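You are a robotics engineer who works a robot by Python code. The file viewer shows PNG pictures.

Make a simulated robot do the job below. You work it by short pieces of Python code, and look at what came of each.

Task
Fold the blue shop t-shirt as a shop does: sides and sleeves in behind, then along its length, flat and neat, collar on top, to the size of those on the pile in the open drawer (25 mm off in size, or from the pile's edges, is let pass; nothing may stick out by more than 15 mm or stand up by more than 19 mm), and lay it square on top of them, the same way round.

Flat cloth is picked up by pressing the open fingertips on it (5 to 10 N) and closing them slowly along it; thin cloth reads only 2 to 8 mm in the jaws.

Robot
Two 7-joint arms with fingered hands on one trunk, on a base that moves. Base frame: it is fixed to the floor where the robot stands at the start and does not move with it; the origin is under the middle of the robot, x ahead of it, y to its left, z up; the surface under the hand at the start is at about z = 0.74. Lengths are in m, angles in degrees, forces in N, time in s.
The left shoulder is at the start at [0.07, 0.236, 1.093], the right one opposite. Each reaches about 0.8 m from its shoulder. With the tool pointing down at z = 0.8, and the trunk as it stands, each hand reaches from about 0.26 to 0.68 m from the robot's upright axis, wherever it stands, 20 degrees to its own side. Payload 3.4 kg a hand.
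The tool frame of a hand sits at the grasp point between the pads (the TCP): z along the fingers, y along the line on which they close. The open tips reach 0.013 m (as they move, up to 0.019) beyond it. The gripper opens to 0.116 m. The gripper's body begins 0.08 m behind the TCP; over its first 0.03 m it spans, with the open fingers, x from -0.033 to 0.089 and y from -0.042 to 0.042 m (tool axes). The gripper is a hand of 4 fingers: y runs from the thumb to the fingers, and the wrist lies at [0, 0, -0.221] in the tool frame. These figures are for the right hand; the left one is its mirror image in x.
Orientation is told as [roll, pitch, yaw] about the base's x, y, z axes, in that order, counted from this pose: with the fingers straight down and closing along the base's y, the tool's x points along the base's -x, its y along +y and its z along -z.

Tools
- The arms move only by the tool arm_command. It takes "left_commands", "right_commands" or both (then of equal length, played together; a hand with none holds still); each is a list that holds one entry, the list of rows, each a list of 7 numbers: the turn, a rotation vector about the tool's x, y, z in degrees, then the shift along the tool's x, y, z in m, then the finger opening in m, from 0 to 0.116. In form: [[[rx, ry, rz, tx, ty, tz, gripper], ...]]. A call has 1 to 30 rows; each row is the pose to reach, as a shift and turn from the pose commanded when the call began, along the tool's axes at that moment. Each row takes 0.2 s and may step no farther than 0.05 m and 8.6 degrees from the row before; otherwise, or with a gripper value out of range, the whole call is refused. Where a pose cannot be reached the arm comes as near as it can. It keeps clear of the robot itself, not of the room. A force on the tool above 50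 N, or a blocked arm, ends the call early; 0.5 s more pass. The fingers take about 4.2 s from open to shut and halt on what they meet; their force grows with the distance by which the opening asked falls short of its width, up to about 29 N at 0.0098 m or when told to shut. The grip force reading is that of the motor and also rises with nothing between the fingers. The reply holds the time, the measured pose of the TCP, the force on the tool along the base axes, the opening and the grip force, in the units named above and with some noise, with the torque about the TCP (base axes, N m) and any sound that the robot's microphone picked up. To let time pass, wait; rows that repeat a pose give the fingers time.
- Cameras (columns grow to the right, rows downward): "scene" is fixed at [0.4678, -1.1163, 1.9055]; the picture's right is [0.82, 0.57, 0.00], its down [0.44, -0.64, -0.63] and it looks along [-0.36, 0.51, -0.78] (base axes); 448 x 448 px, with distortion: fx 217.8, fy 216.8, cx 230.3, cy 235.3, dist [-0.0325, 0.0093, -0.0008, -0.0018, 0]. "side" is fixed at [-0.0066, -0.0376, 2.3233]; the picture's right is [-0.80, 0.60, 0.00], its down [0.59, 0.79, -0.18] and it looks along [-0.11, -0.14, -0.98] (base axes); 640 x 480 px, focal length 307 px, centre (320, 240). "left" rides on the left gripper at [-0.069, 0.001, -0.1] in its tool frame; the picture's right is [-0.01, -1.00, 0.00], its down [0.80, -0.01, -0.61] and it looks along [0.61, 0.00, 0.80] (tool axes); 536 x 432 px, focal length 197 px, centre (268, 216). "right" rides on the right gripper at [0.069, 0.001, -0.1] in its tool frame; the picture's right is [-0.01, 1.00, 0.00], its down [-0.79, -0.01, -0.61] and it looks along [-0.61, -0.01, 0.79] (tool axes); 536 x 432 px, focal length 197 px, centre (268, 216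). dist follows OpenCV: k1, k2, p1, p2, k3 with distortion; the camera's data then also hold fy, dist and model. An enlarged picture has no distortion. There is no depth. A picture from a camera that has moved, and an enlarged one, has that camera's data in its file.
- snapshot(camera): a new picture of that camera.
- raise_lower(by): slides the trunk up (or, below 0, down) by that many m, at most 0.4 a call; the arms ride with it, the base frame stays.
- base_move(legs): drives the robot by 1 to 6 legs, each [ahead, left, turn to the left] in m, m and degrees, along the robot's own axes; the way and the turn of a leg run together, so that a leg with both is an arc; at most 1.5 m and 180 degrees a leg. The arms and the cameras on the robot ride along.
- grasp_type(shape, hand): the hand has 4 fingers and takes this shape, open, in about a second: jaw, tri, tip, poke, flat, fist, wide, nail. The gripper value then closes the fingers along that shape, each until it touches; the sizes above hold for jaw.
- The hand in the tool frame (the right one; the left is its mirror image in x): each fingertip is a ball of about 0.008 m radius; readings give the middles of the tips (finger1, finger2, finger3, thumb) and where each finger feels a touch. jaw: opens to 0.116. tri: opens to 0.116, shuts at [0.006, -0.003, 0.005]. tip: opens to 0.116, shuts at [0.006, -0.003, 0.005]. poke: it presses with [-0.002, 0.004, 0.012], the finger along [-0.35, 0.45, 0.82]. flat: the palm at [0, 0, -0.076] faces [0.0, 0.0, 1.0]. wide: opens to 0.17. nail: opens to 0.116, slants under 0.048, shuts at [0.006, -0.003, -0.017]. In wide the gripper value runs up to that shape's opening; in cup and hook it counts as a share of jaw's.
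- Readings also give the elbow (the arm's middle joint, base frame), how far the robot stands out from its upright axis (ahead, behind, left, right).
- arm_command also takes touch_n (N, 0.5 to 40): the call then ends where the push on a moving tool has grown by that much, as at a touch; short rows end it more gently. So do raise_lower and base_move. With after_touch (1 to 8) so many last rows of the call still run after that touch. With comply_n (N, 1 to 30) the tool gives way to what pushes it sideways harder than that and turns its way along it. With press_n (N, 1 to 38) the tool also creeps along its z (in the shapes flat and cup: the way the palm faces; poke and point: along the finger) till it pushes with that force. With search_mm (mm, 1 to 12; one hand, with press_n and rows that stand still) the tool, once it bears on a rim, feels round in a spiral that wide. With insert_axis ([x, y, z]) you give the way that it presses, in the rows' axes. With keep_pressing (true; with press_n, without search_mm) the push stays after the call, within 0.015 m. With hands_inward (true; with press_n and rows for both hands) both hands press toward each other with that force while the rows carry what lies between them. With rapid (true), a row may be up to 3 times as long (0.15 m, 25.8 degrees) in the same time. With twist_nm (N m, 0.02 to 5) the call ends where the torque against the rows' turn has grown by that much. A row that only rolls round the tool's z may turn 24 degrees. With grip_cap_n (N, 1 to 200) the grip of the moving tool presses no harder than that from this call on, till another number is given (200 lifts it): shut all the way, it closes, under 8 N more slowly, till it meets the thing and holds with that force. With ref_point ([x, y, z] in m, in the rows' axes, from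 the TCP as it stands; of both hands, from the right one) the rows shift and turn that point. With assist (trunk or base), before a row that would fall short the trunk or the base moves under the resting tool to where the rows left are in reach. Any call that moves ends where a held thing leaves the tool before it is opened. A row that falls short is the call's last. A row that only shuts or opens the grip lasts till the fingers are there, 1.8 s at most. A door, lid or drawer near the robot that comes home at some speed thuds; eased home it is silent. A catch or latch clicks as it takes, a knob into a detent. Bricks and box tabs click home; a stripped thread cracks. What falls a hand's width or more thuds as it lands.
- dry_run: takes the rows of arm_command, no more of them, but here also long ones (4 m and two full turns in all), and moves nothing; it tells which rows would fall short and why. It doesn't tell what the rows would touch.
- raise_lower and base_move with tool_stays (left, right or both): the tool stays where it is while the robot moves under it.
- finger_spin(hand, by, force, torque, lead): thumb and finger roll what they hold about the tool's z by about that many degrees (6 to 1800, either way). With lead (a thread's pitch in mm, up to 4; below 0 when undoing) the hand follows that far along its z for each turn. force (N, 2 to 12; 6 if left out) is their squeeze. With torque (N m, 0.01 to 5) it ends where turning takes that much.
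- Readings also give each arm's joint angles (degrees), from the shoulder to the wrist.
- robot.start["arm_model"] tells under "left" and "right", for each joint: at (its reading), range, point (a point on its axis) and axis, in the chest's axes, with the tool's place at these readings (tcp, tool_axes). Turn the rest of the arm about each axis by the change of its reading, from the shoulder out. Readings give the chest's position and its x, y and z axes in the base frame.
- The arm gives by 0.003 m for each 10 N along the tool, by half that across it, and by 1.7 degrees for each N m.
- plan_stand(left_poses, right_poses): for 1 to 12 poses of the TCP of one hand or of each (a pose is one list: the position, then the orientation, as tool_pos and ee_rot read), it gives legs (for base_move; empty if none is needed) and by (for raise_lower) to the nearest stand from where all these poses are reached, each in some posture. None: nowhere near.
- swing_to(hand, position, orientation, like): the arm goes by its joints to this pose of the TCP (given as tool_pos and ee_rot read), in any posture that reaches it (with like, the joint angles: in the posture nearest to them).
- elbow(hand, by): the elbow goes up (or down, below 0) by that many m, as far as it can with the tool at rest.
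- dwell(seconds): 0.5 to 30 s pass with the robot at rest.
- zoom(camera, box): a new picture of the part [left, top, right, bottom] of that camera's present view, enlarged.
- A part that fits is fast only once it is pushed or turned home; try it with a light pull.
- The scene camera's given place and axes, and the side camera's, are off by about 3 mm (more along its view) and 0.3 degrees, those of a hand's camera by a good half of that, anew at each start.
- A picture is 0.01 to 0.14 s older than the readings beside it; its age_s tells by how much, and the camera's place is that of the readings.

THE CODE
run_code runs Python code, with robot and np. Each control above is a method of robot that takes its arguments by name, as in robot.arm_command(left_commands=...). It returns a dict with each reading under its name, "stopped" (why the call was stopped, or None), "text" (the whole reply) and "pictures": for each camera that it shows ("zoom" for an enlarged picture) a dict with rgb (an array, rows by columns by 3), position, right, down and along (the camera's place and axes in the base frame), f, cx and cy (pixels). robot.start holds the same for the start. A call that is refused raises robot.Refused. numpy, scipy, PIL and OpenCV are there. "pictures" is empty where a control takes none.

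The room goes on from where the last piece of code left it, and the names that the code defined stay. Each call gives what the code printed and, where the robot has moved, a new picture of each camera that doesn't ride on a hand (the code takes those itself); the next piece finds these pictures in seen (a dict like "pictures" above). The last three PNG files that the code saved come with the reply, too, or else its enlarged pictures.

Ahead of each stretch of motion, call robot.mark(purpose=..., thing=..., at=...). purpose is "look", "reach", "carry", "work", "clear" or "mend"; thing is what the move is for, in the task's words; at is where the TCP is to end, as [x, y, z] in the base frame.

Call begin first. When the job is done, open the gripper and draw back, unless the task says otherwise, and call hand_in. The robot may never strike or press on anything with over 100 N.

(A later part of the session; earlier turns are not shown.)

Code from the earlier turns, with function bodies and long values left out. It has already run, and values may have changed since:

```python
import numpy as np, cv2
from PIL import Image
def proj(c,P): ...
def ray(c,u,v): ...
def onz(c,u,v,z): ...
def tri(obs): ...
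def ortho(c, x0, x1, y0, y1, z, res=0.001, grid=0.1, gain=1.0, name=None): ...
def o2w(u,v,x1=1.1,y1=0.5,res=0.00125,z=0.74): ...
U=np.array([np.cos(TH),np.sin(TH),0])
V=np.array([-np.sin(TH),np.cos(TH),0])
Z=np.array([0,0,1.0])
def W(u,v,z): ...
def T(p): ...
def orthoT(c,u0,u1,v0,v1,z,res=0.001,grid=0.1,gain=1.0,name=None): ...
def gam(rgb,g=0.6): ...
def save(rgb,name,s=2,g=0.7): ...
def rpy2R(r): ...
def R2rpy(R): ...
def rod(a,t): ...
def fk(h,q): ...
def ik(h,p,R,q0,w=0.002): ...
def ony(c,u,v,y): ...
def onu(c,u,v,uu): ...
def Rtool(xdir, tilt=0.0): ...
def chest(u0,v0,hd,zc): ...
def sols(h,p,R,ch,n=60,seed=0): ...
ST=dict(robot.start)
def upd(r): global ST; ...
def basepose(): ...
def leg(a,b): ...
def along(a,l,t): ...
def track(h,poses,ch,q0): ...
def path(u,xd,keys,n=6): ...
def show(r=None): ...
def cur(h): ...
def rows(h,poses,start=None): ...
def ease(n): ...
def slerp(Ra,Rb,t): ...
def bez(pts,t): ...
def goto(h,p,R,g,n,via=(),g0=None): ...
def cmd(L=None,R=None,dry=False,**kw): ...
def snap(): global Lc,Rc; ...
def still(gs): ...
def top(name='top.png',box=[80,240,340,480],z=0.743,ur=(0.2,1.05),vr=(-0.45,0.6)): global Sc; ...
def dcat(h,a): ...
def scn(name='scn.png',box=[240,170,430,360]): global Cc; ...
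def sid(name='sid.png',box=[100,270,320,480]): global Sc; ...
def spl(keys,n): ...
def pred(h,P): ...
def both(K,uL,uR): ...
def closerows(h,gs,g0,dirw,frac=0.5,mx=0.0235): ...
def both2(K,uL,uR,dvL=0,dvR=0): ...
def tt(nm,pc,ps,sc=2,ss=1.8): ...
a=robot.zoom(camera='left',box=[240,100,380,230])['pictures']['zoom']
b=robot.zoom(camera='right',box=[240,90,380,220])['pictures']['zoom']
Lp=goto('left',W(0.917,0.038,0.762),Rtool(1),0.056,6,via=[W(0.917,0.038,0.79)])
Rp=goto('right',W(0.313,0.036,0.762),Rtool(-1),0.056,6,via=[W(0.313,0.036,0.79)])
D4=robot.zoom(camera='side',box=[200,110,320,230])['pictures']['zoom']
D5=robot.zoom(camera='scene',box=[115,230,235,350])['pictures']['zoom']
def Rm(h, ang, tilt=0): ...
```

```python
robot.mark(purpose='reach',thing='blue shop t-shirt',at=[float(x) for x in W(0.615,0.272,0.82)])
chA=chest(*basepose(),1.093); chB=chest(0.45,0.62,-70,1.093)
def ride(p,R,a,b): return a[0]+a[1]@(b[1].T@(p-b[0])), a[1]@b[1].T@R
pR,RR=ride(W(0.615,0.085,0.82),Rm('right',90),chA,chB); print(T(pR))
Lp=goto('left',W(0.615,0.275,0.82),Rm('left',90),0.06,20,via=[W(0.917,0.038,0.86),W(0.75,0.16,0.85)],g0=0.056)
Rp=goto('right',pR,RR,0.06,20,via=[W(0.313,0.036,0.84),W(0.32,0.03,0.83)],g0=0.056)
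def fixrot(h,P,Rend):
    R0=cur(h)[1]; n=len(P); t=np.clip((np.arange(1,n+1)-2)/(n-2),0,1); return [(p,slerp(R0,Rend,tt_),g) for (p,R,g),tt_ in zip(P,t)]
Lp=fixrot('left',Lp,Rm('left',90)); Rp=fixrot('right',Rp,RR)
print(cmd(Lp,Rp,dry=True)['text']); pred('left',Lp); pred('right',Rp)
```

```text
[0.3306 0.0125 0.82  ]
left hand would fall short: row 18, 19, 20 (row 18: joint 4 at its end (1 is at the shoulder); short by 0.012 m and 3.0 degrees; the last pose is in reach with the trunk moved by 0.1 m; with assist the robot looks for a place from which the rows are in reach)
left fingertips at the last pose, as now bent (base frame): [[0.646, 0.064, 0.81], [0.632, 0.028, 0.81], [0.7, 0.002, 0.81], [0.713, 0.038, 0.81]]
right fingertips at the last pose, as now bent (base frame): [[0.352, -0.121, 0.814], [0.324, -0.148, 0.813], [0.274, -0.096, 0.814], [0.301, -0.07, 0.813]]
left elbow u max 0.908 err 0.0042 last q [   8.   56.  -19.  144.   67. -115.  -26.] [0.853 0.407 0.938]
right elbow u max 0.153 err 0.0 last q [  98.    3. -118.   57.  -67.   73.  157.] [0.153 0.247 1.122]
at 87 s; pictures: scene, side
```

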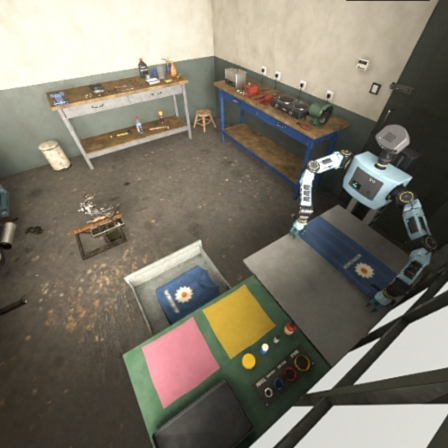

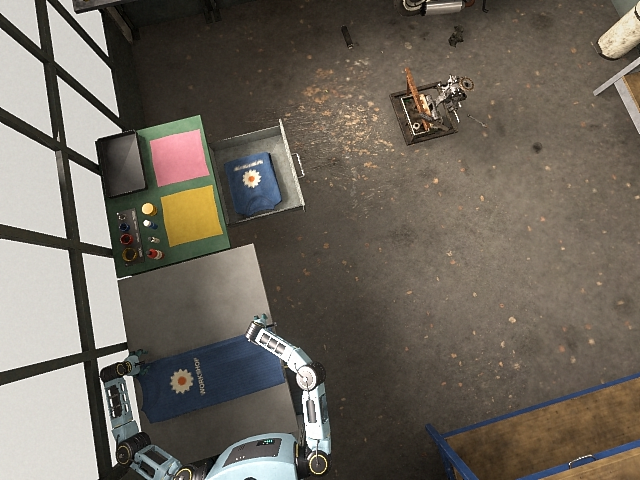

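```python
pL,RL=ride(W(0.615,0.275,0.82),Rm('left',90),chA,chB); print(T(pL))
Lp=goto('left',pL,RL,0.06,22,via=[W(0.917,0.038,0.87),W(0.65,0.12,0.84)],g0=0.056)
Rp=goto('right',pR,RR,0.06,22,via=[W(0.313,0.036,0.84),W(0.32,0.03,0.83)],g0=0.056)
Lp=fixrot('left',Lp,RL); Rp=fixrot('right',Rp,RR)
d=cmd(Lp,Rp,dry=True)['text']; print(d); pred('left',Lp); pred('right',Rp)
if d.startswith('every row'):
    r=cmd(Lp,Rp); show()
```

```text
[0.4112 0.1846 0.82  ]
every row is in reach
left fingertips at the last pose, as now bent (base frame): [[0.439, 0.062, 0.81], [0.412, 0.036, 0.81], [0.461, -0.016, 0.81], [0.489, 0.01, 0.81]]
right fingertips at the last pose, as now bent (base frame): [[0.352, -0.121, 0.814], [0.324, -0.148, 0.813], [0.274, -0.096, 0.814], [0.301, -0.07, 0.813]]
left elbow u max 0.883 err 0.0 last q [  59.   23.  -69.  111.   65. -106.  -31.] [0.701 0.242 0.967]
right elbow u max 0.153 err 0.0 last q [  98.    3. -118.   57.  -67.   73.  157.] [0.153 0.247 1.122]
t 92.9 stopped None base [  0.408   0.567 -95.1  ] chest z 1.0934 out [0.61, 0.26, 0.39, 0.3]
left T [0.4109 0.184  0.8152] rot [-0.3, 0.3, 43.7] F [0.5 0.1 0.1] w 0.0587 gf 0.0 elb [0.707 0.236 0.982] q [  63.   25.  -73.  112.   68. -103.  -29.]
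right T [0.3304 0.0117 0.8177] rot [-0.3, 0.1, -136.3] F [-1.   0.3  1.1] w 0.0587 gf 0.0 elb [0.149 0.246 1.119] q [  98.    4. -116.   57.  -69.   73.  158.]
at 93 s; pictures: scene, side
```

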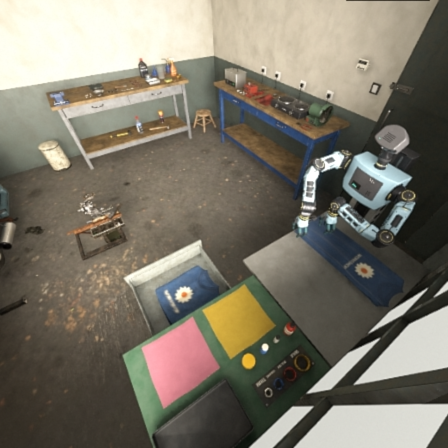

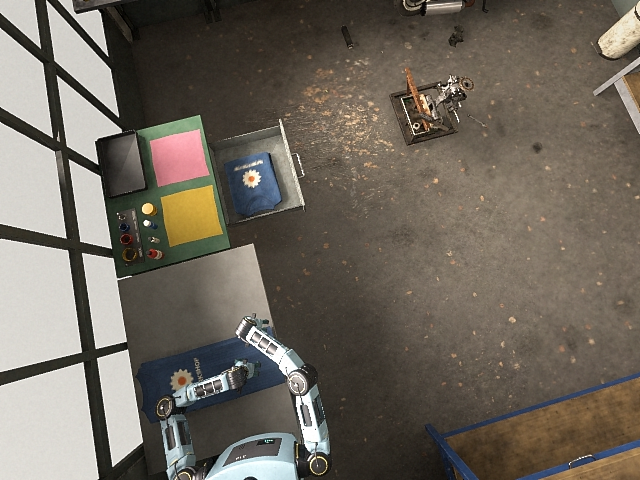

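```python
S3=robot.zoom(camera='side',box=[110,300,310,450])['pictures']['zoom']
r=upd(robot.base_move(legs=[leg(basepose(),[0.45,0.62,-70])])); show()
snap(); save(np.hstack([Lc['rgb'],Rc['rgb']]),'lr.png',1.5,0.6)
a=orthoT(Lc,0.25,1.02,0.0,0.42,0.747,grid=0.05,gain=1.4); b=orthoT(Rc,0.25,1.02,0.0,0.42,0.747,grid=0.05,gain=1.4)
S4=robot.zoom(camera='side',box=[110,300,310,450])['pictures']['zoom']; c=orthoT(S4,0.25,1.02,0.0,0.42,0.743,grid=0.05,gain=1.6); d=orthoT(S3,0.25,1.02,0.0,0.42,0.743,grid=0.05,gain=1.6)
Image.fromarray(np.hstack([a,b,c,d])).save('h.png')
```

```text
t 94.7 stopped None base [  0.452   0.623 -70.1  ] chest z 1.0935 out [0.61, 0.26, 0.39, 0.31]
left T [0.614  0.2748 0.8148] rot [-0.3, 0.2, 68.8] F [ 0.1 -0.4  0.4] w 0.0587 gf 0.1 elb [0.86  0.447 0.982] q [  63.   25.  -73.  112.   68. -103.  -29.]
right T [0.6134 0.0849 0.8174] rot [-0.3, 0.1, -111.2] F [ 0.7  0.3 -0.6] w 0.0587 gf 0.1 elb [0.35  0.22  1.119] q [  98.    4. -116.   58.  -69.   73.  159.]
at 95 s; pictures: scene, side, lr.png, h.png
```

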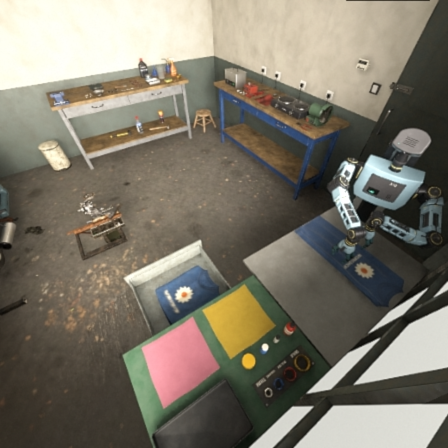

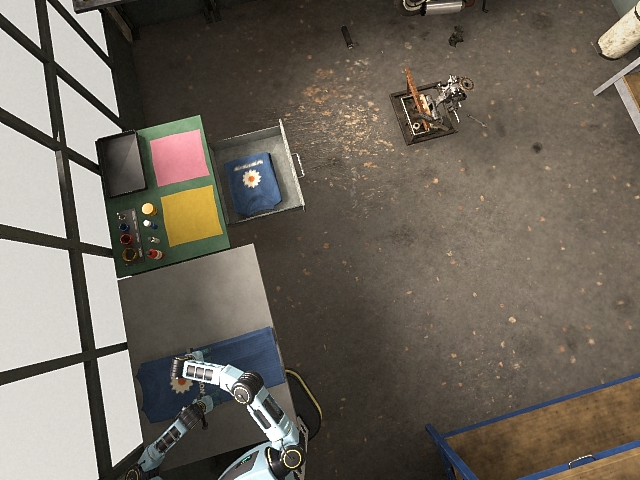

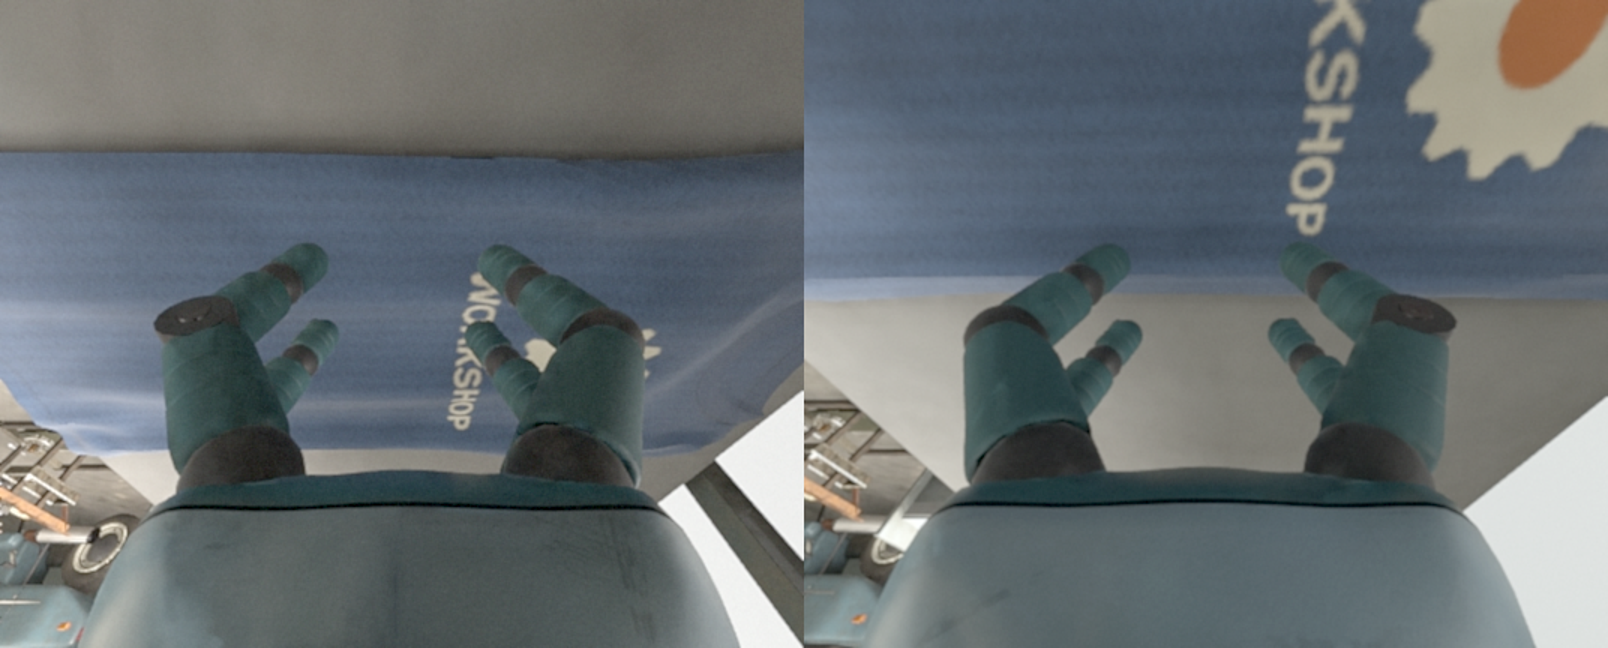

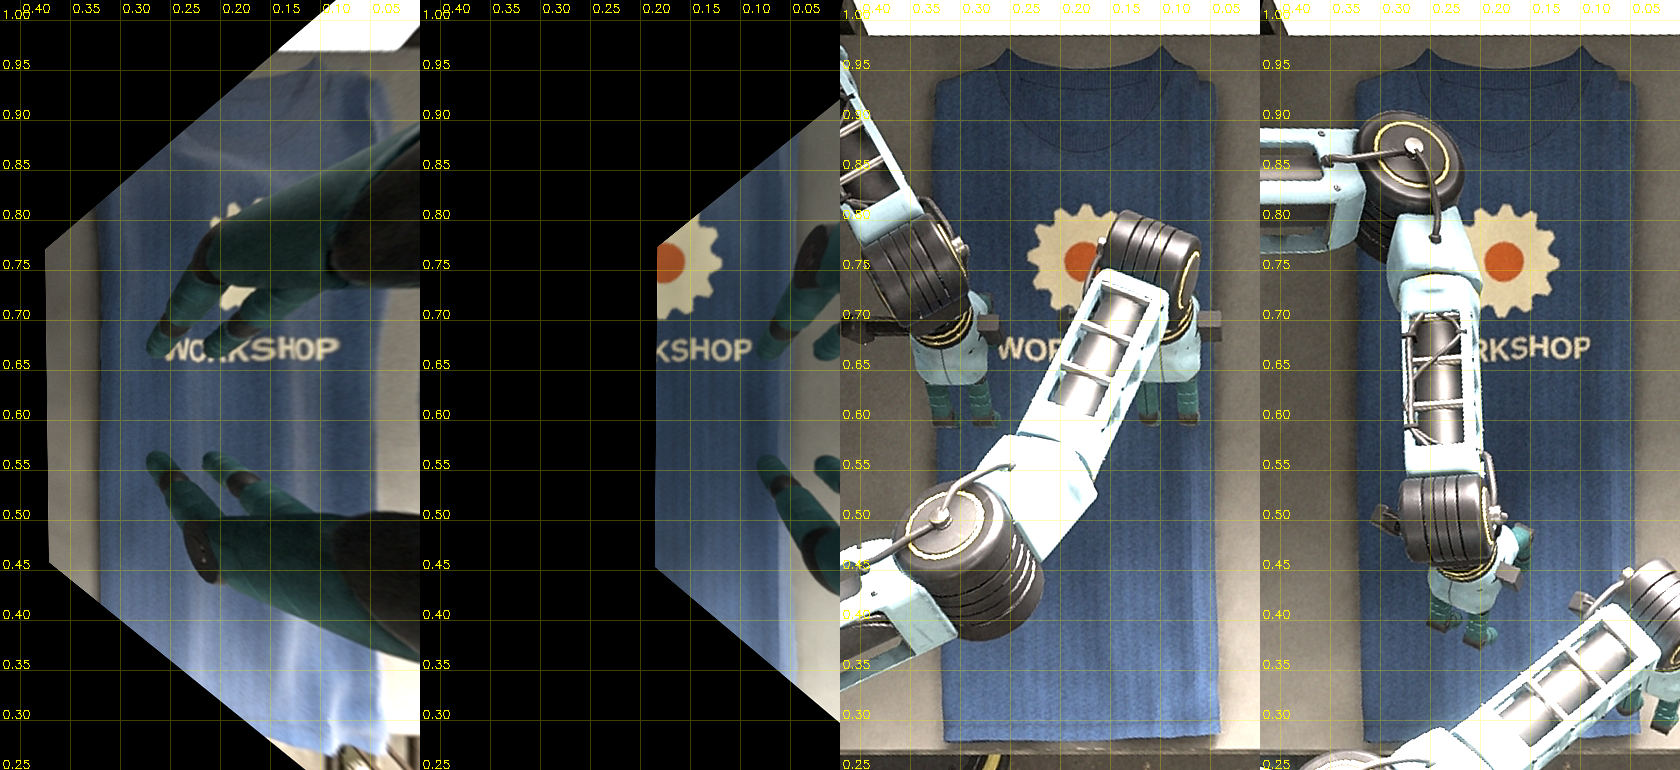

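```python
robot.mark(purpose='reach',thing='blue shop t-shirt',at=[float(x) for x in W(0.615,0.275,0.757)])
r=cmd(goto('left',W(0.615,0.275,0.762),Rm('left',90),0.06,6),goto('right',W(0.615,0.089,0.762),Rm('right',90),0.06,6)); show()
robot.mark(purpose='work',thing='blue shop t-shirt',at=[float(x) for x in W(0.615,0.275,0.755)])
gs=[0.06]*7+[0.054,0.047,0.04,0.033,0.026,0.019,0.012,0.0,0.0]
r=upd(robot.arm_command(left_commands=still(gs),right_commands=still(gs),press_n=8)); show()
print(ST['left_fingertips'],ST['right_fingertips'])
snap(); save(np.hstack([Lc['rgb'],Rc['rgb']]),'lr.png',1.5,0.6); scn(box=[280,190,420,330]); top();
```

```text
t 96.4 stopped None base [  0.452   0.623 -70.1  ] chest z 1.0935 out [0.61, 0.26, 0.39, 0.3]
left T [0.6153 0.2754 0.7627] rot [0.1, -0.1, 68.8] F [-0.   0.3  0. ] w 0.0587 gf 0.1 elb [0.859 0.458 0.963] q [ 58.  26. -78. 109.  62. -97. -32.]
right T [0.6155 0.0894 0.7632] rot [0.0, -0.1, -111.2] F [-0.8 -1.1  3. ] w 0.0587 gf 0.1 elb [0.358 0.222 1.09 ] q [  92.    2. -118.   55.  -71.   68.  159.]
t 103.9 stopped None base [  0.452   0.623 -70.1  ] chest z 1.0936 out [0.61, 0.26, 0.39, 0.3]
left T [0.6157 0.2756 0.7559] rot [0.1, 0.1, 68.8] F [ 0.1 -1.6  6.9] w 0.0162 gf 29.0 elb [0.858 0.46  0.961] q [ 58.  26. -78. 109.  62. -96. -32.]
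right T [0.6158 0.0902 0.755 ] rot [0.1, -0.1, -111.2] F [0.5 0.4 8.8] w 0.0172 gf 28.5 elb [0.361 0.223 1.084] q [  91.    2. -119.   54.  -72.   68.  158.]
[[-0.0188, 0.0093, 0.0018], [0.0183, 0.0108, 0.0022], [0.0188, -0.01, 0.0016], [-0.0193, -0.0116, 0.0019]] [[0.0188, 0.0099, 0.0026], [-0.0187, 0.0113, 0.001], [-0.0193, -0.0096, 0.0018], [0.0179, -0.0117, 0.0015]]
at 104 s; pictures: scene, side, lr.png, scn.png, top.png
```

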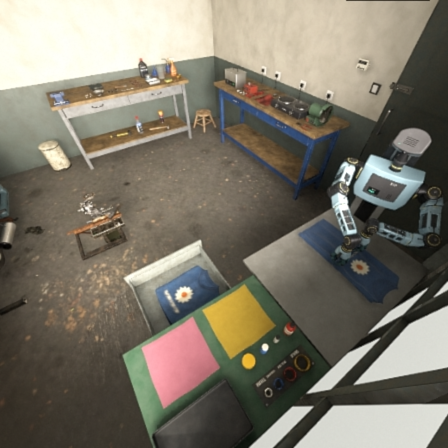

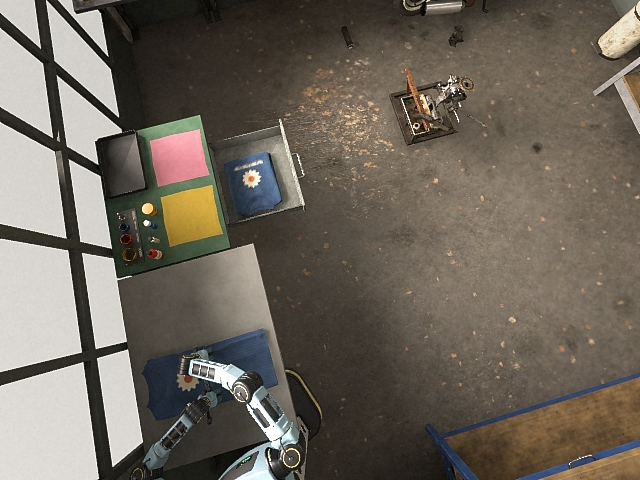

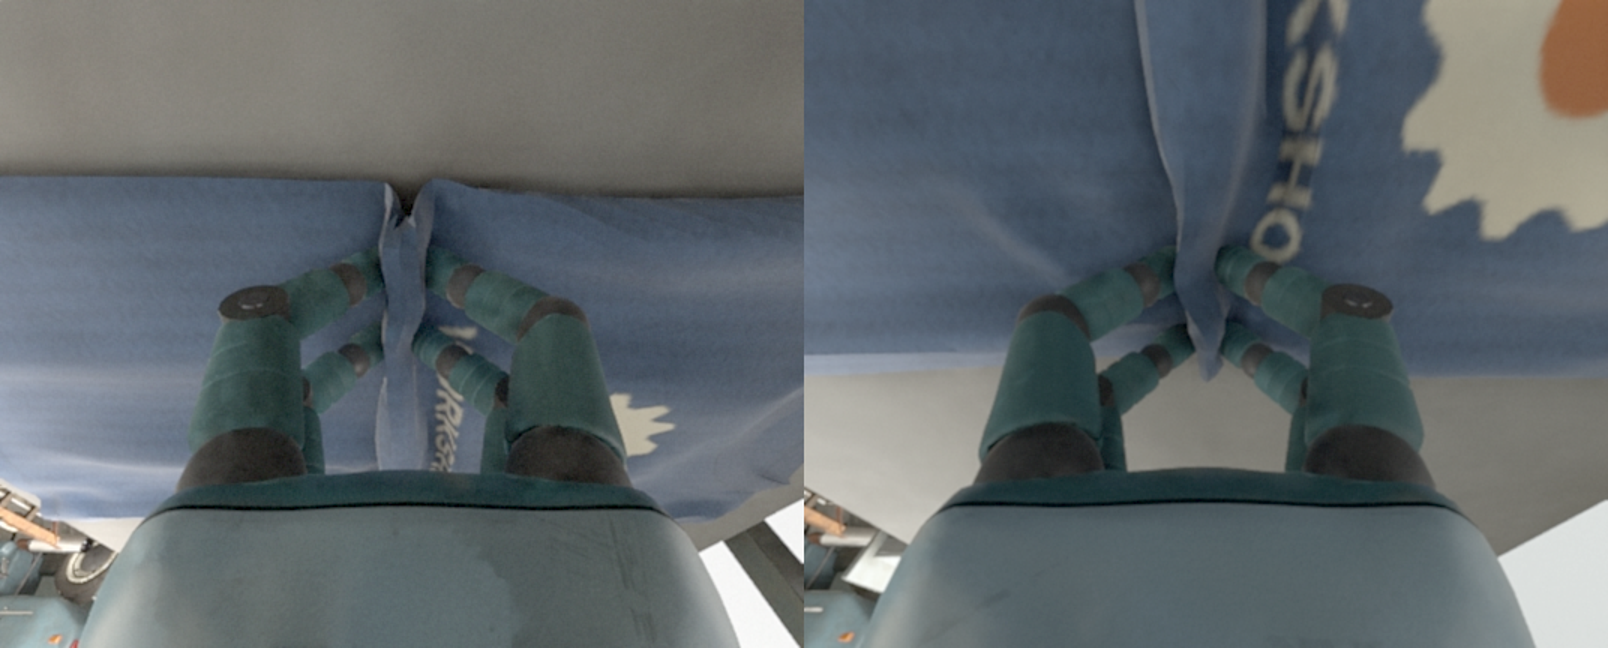

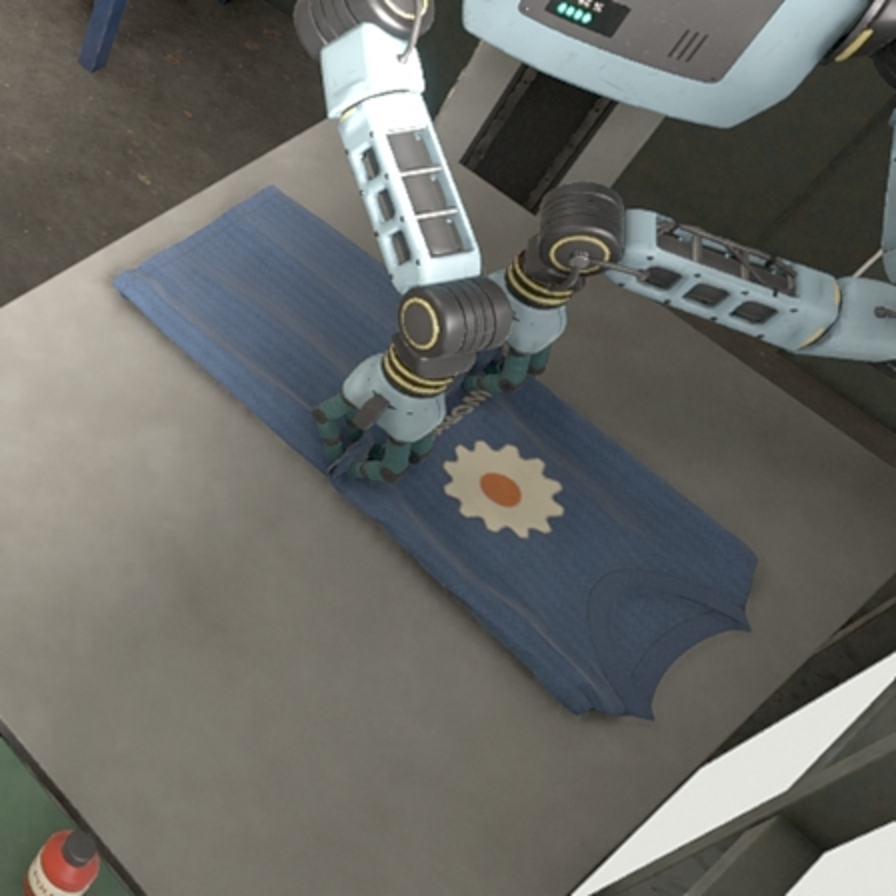

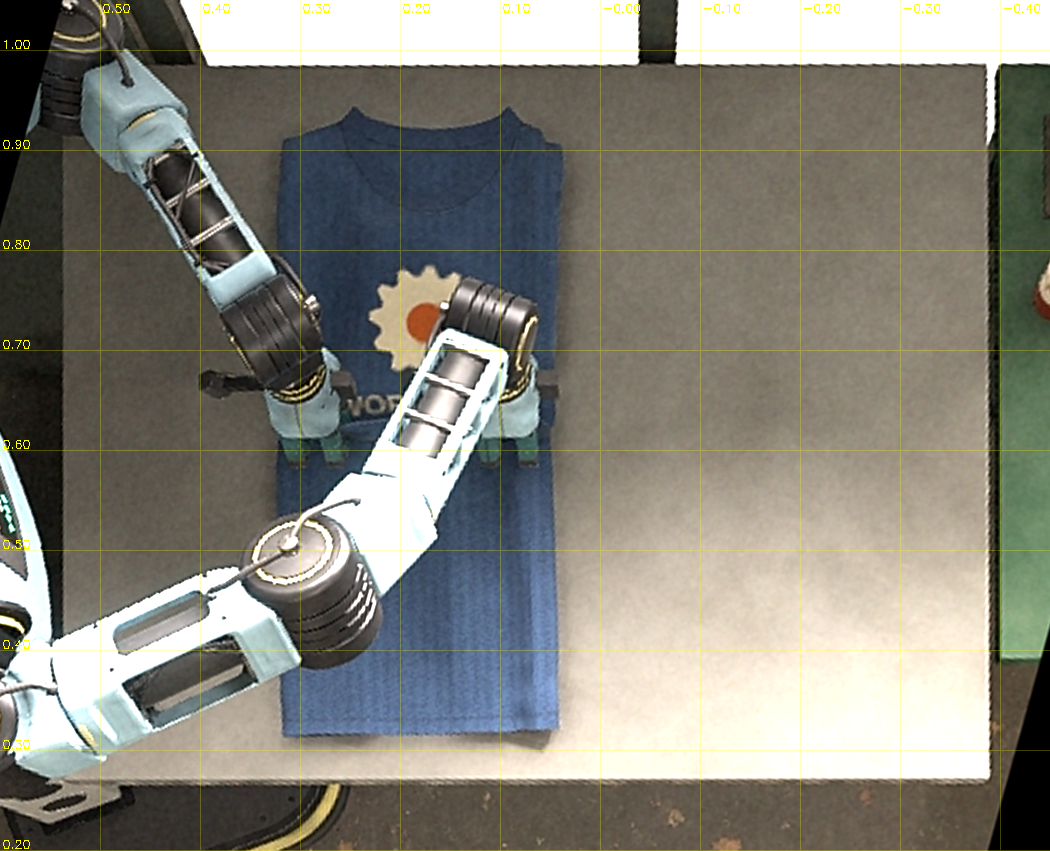

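```python
robot.mark(purpose='work',thing='blue shop t-shirt',at=[float(x) for x in W(0.615,0.276,1.115)])
r=cmd(goto('left',W(0.6155,0.2762,0.80),Rm('left',90),0,5),goto('right',W(0.6155,0.0895,0.80),Rm('right',90),0,5)); show()
r=upd(robot.raise_lower(by=0.315)); show()
print(ST['left_fingertips'],ST['right_fingertips'])
snap(); save(np.hstack([Lc['rgb'],Rc['rgb']]),'lr.png',1.5,0.6); scn(box=[300,190,410,300]); sid(box=[130,310,290,450])
```

```text
t 105.5 stopped None base [  0.452   0.623 -70.1  ] chest z 1.0935 out [0.61, 0.26, 0.39, 0.3]
left T [0.6158 0.2762 0.7971] rot [0.1, -0.1, 68.8] F [-0.1 -0.4 -0.4] w 0.0158 gf 29.2 elb [0.861 0.453 0.974] q [  61.   26.  -74.  112.   66. -101.  -30.]
right T [0.6157 0.0886 0.7972] rot [0.0, -0.1, -111.2] F [0.4 0.6 1.1] w 0.0172 gf 29.0 elb [0.351 0.22  1.109] q [  96.    4. -117.   58.  -70.   71.  159.]
t 110.3 stopped None base [  0.452   0.623 -70.1  ] chest z 1.4071 out [0.61, 0.26, 0.39, 0.3]
left T [0.6159 0.2754 1.1114] rot [0.1, -0.1, 68.8] F [ 0.5 -0.1 -0.5] w 0.0158 gf 29.0 elb [0.862 0.452 1.289] q [  61.   26.  -75.  112.   66. -101.  -30.]
right T [0.6158 0.0882 1.111 ] rot [0.0, -0.1, -111.2] F [-0.3 -0.8 -0.8] w 0.0168 gf 28.4 elb [0.351 0.22  1.423] q [  96.    4. -117.   58.  -70.   71.  160.]
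[[-0.0188, 0.0093, 0.0018], [0.0183, 0.0108, 0.0022], [0.0188, -0.01, 0.0016], [-0.0193, -0.0116, 0.0019]] [[0.0188, 0.0099, 0.0026], [-0.0187, 0.0113, 0.001], [-0.0193, -0.0096, 0.0018], [0.0184, -0.0117, 0.0019]]
at 111 s; pictures: scene, side, lr.png, scn.png, sid.png
```

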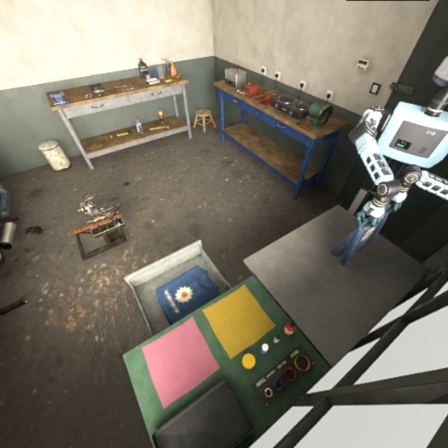

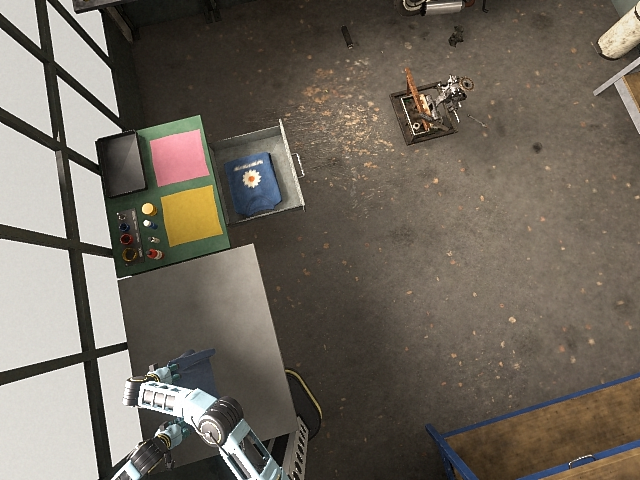

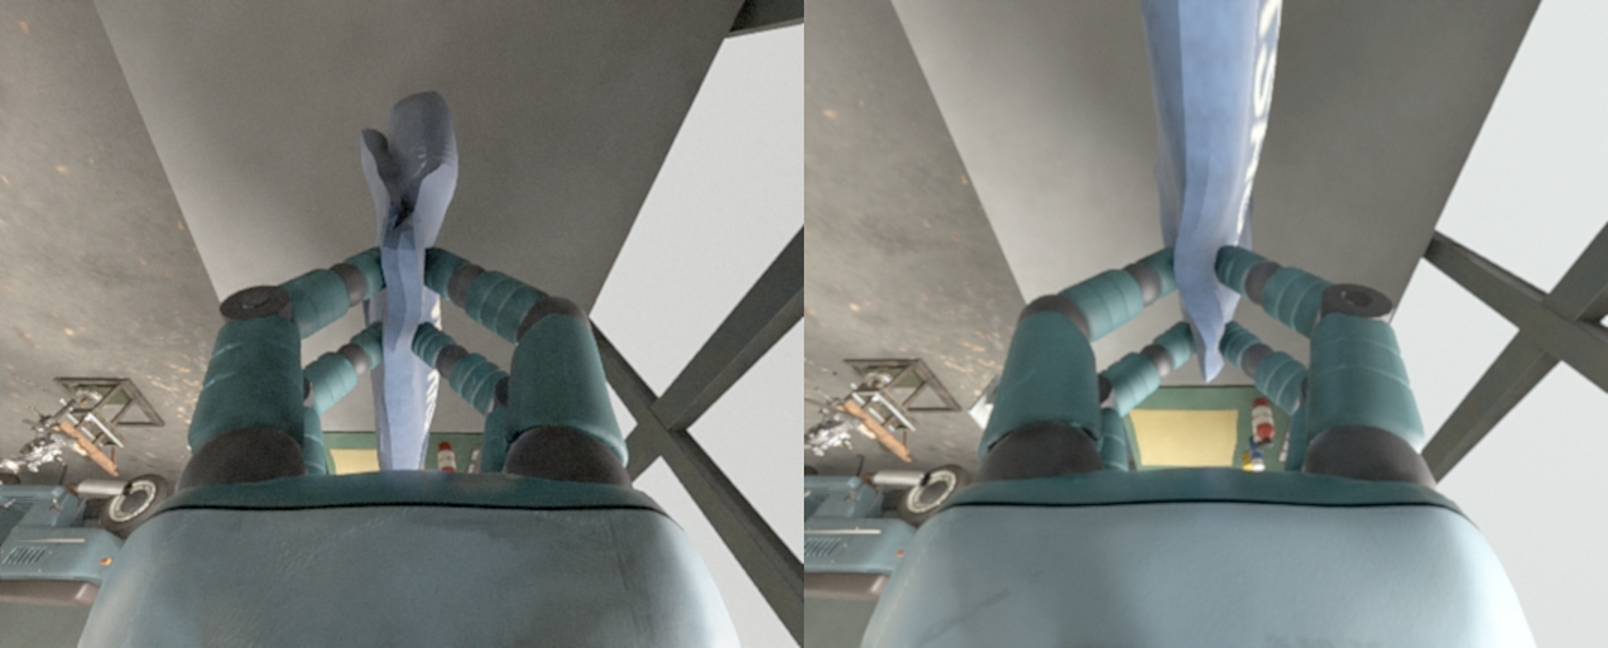

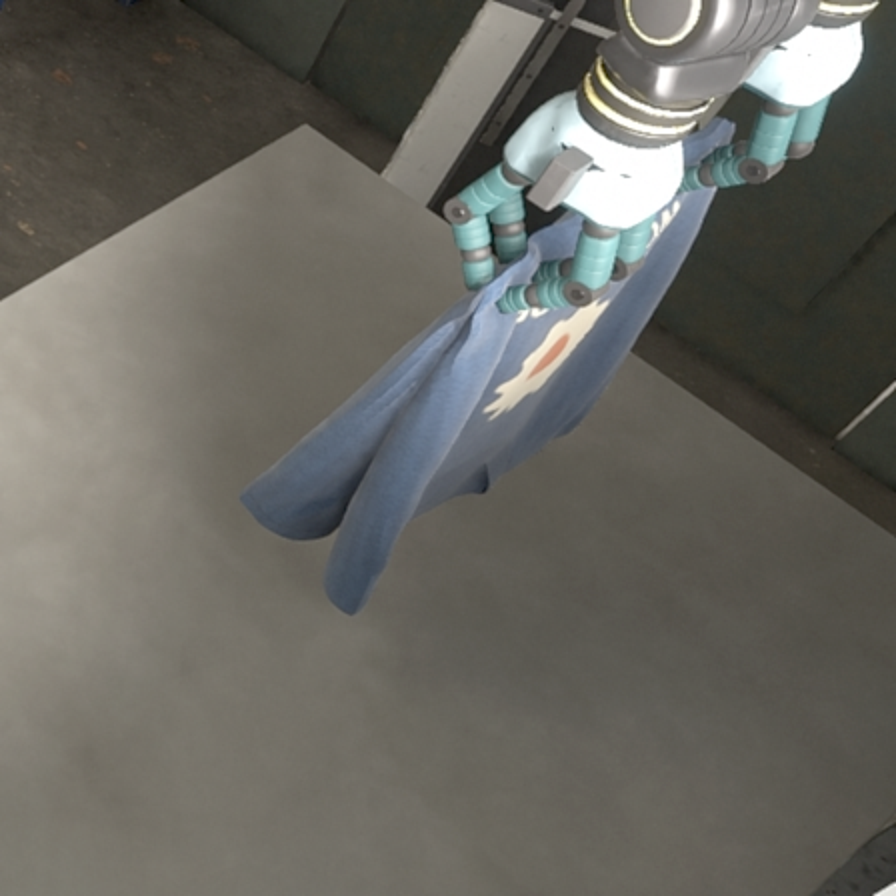

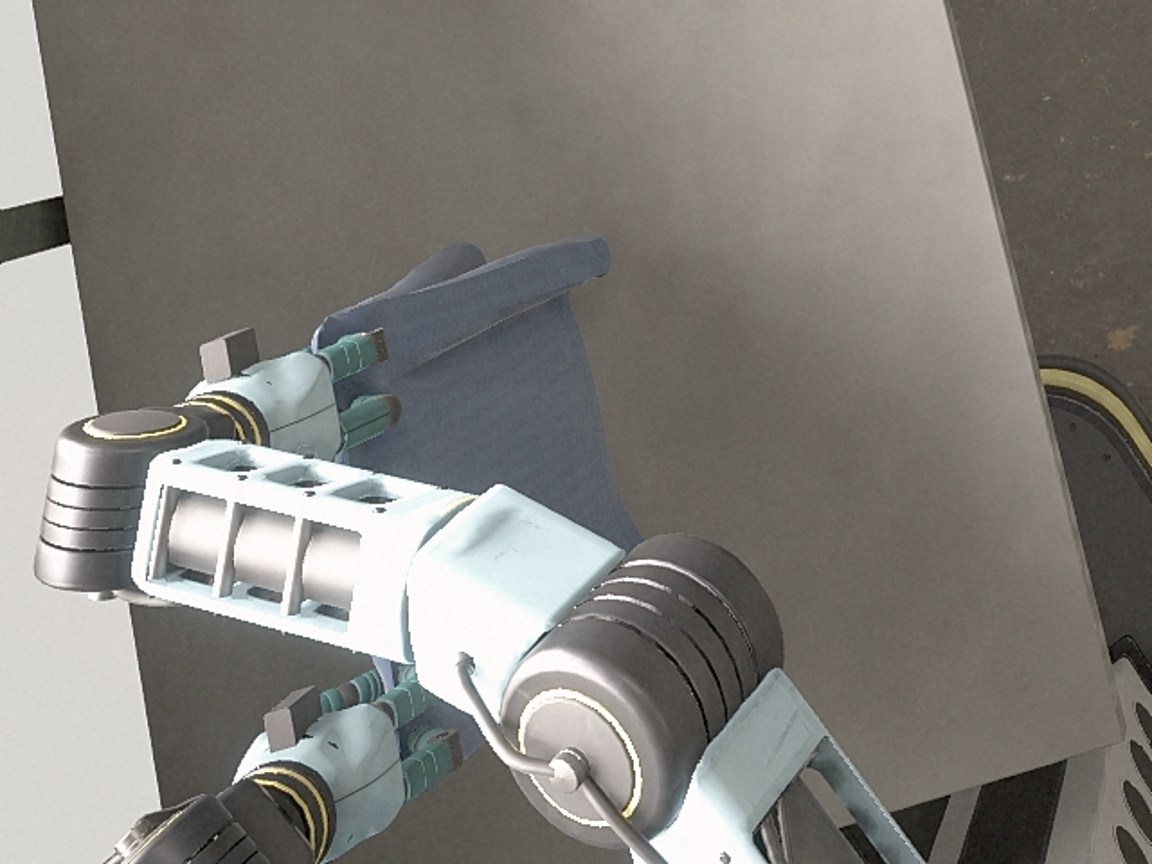

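```python
chN=chest(*basepose(),ST['chest position'][2]); chD=chest(-0.207,-0.77,0,ST['chest position'][2])
zN=1.111
tl=ride(W(0.1200,-0.68,zN),Rm('left',180),chN,chD); tr=ride(W(0.3070,-0.68,zN),Rm('right',180),chN,chD)
def pair(cen,ang,tilt,sp,g=0):
    c=np.cos(np.radians(ang))*U+np.sin(np.radians(ang))*V
    return (cen+c*sp/2,Rm('left',ang,tilt),g),(cen-c*sp/2,Rm('right',ang,tilt),g)
c0=(cur('left')[0]+cur('right')[0])/2; c1=(tl[0]+tr[0])/2; sp=np.linalg.norm(cur('left')[0]-cur('right')[0]); print(sp,T(c0),T(c1))
a1=180+basepose()[2]
PP_=[pair(c0+(c1-c0)*t,90+(a1-90)*t,0,sp) for t in ease(10)]
Lp=[p[0] for p in PP_]; Rp=[p[1] for p in PP_]
print(cmd(Lp,Rp,dry=True)['text']); pred('left',Lp); pred('right',Rp)
# the laying, seen from the drawer stand
chD2=chest(-0.207,-0.77,0,1.05)
ky=[(-0.68,0.745,10),(-0.80,0.72,15),(-0.87,0.675,18),(-0.925,0.64,20)]
PQ=[pair(W(0.2135,k[0],k[1]),180,k[2],sp) for k in spl(ky,20)]
for i,h,q0 in ((0,'left',[55,35,-70,120,70,-100,0]),(1,'right',[96,-8,-117,45,-70,71,145])):
    o=track(h,[(p[i][0],p[i][1]) for p in PQ],chD2,q0)
    for s in o[::5]+[o[-1]]: print(h,np.round(s[0]),round(s[1],4),round(s[2],1),np.round(s[3],2),np.round(s[4],2))
a=basepose(); wp=[a,[0.05,0.58,-40],[-0.30,-0.51,0]]
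for p,q in zip(wp[:-1],wp[1:]):
    l=leg(p,q); print(np.round(l,3),[list(np.round(along(p,l,t),2)) for t in (0.25,0.5,0.75)])
print('engine',T(onz(robot.start['pictures']['side'],410,143,0)),T(onz(robot.start['pictures']['side'],458,130,0)))
```

```text
0.18722481138994373 [0.6159 0.1818 1.1112] [0.68  0.258 1.111]
every row is in reach
left fingertips at the last pose, as now bent (base frame): [[0.721, 0.107, 1.11], [0.719, 0.069, 1.11], [0.739, 0.068, 1.11], [0.741, 0.106, 1.11]]
right fingertips at the last pose, as now bent (base frame): [[0.736, -0.081, 1.11], [0.736, -0.119, 1.11], [0.716, -0.118, 1.11], [0.715, -0.081, 1.11]]
left elbow u max 0.903 err 0.0 last q [  54.   39.  -72.  129.   65. -102.   -7.] [0.903 0.505 1.28 ]
right elbow u max 0.431 err 0.0 last q [  92.  -15. -114.   44.  -70.   74.  147.] [0.431 0.265 1.405]
left [  59.   28.  -79.  121.   64. -110.   -2.] 0.0 0.0 [ 0.08 -0.43  0.93] [ 0.12 -0.73  0.96]
left [  60.   14.  -83.  108.   63. -112.    1.] 0.0 0.0 [ 0.1  -0.5   0.92] [ 0.12 -0.8   0.95]
left [  60.   -5.  -87.   87.   60. -109.   -0.] 0.0 0.0 [ 0.09 -0.58  0.92] [ 0.12 -0.89  0.92]
left [  55.  -23.  -90.   58.   53. -103.   -7.] 0.0002 0.2 [ 0.06 -0.67  0.91] [ 0.12 -0.96  0.87]
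left [ 52. -23. -90.  58.  50. -95.  -8.] 0.0071 9.0 [ 0.05 -0.67  0.9 ] [ 0.11 -0.96  0.86]
right [  93.   -4. -114.   58.  -68.   63.  146.] 0.0 0.0 [ 0.13 -0.96  1.05] [ 0.31 -0.73  0.96]
right [  94.   10. -115.   71.  -70.   58.  145.] 0.0 0.0 [ 0.13 -1.03  1.06] [ 0.31 -0.8   0.95]
right [  92.   24. -117.   80.  -71.   52.  137.] 0.0 0.0 [ 0.12 -1.09  1.05] [ 0.31 -0.89  0.92]
right [  86.   33. -117.   78.  -70.   48.  125.] 0.0 0.0 [ 0.1  -1.13  1.02] [ 0.31 -0.96  0.87]
right [  82.   36. -116.   76.  -68.   47.  118.] 0.0 0.0 [ 0.09 -1.15  1.01] [ 0.31 -1.    0.85]
[-0.198 -0.358 30.1  ] [[np.float64(0.35), np.float64(0.63), np.float64(-62.58)], [np.float64(0.25), np.float64(0.63), np.float64(-55.05)], [np.float64(0.15), np.float64(0.61), np.float64(-47.53)]]
[ 0.045 -1.168 40.   ] [[np.float64(-0.11), np.float64(0.33), np.float64(-30.0)], [np.float64(-0.22), np.float64(0.07), np.float64(-20.0)], [np.float64(-0.29), np.float64(-0.22), np.float64(-10.0)]]
engine [-1.0277 -1.0223  0.    ] [-1.4451 -1.0265  0.    ]
at 111 s; pictures: scene, side
```

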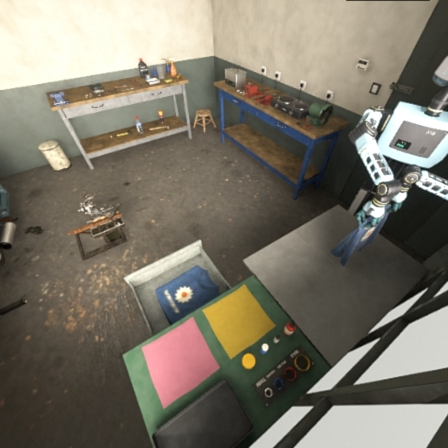

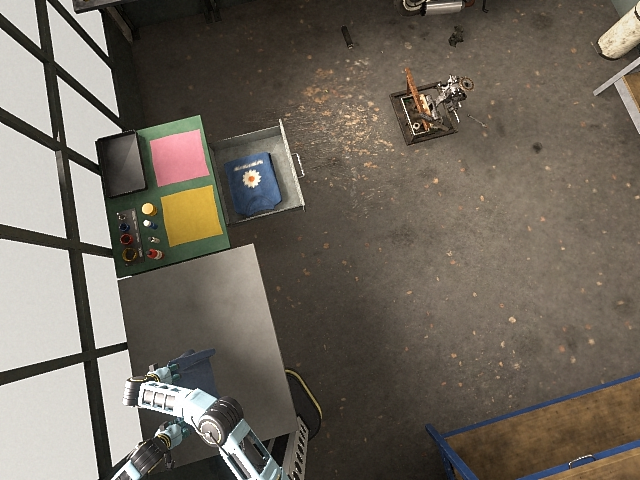

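```python
robot.mark(purpose='carry',thing='blue shop t-shirt',at=[float(x) for x in W(0.027,-0.41,1.11)])
r=cmd(Lp,Rp); show()
a=basepose(); wp=[a,[0.05,0.58,-40],[-0.30,-0.50,0]]
r=upd(robot.base_move(legs=[leg(p,q) for p,q in zip(wp[:-1],wp[1:])])); show()
snap(); save(np.hstack([Lc['rgb'],Rc['rgb']]),'lr.png',1.5,0.7); scn(box=[150,150,310,310]); sid(box=[190,150,350,310])
```

```text
t 114.9 stopped None base [  0.452   0.623 -70.1  ] chest z 1.4071 out [0.56, 0.26, 0.46, 0.3]
left T [0.6477 0.3474 1.1119] rot [-0.2, 0.1, 88.4] F [ 0.4 -0.5 -0.9] w 0.0155 gf 28.8 elb [0.9   0.507 1.281] q [  54.   39.  -72.  130.   65. -103.   -7.]
right T [0.7117 0.1707 1.1124] rot [0.0, 0.1, -91.6] F [-0.7 -0.3 -0.7] w 0.0165 gf 29.0 elb [0.427 0.264 1.407] q [  93.  -15. -114.   46.  -71.   74.  148.]
t 123.1 stopped None base [-0.277 -0.522  2.5  ] chest z 1.4071 out [0.56, 0.26, 0.46, 0.3]
left T [ 0.0433 -0.4145  1.112 ] rot [-0.2, 0.1, 160.8] F [ 0.3  0.3 -0.9] w 0.0152 gf 28.9 elb [-0.032 -0.125  1.281] q [  54.   39.  -72.  130.   65. -103.   -7.]
right T [ 0.2309 -0.4064  1.1123] rot [0.0, 0.1, -19.2] F [-0.5  0.4 -0.1] w 0.0152 gf 29.3 elb [ 0.055 -0.648  1.407] q [  93.  -15. -114.   46.  -71.   74.  148.]
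at 125 s; pictures: scene, side, lr.png, scn.png, sid.png
```

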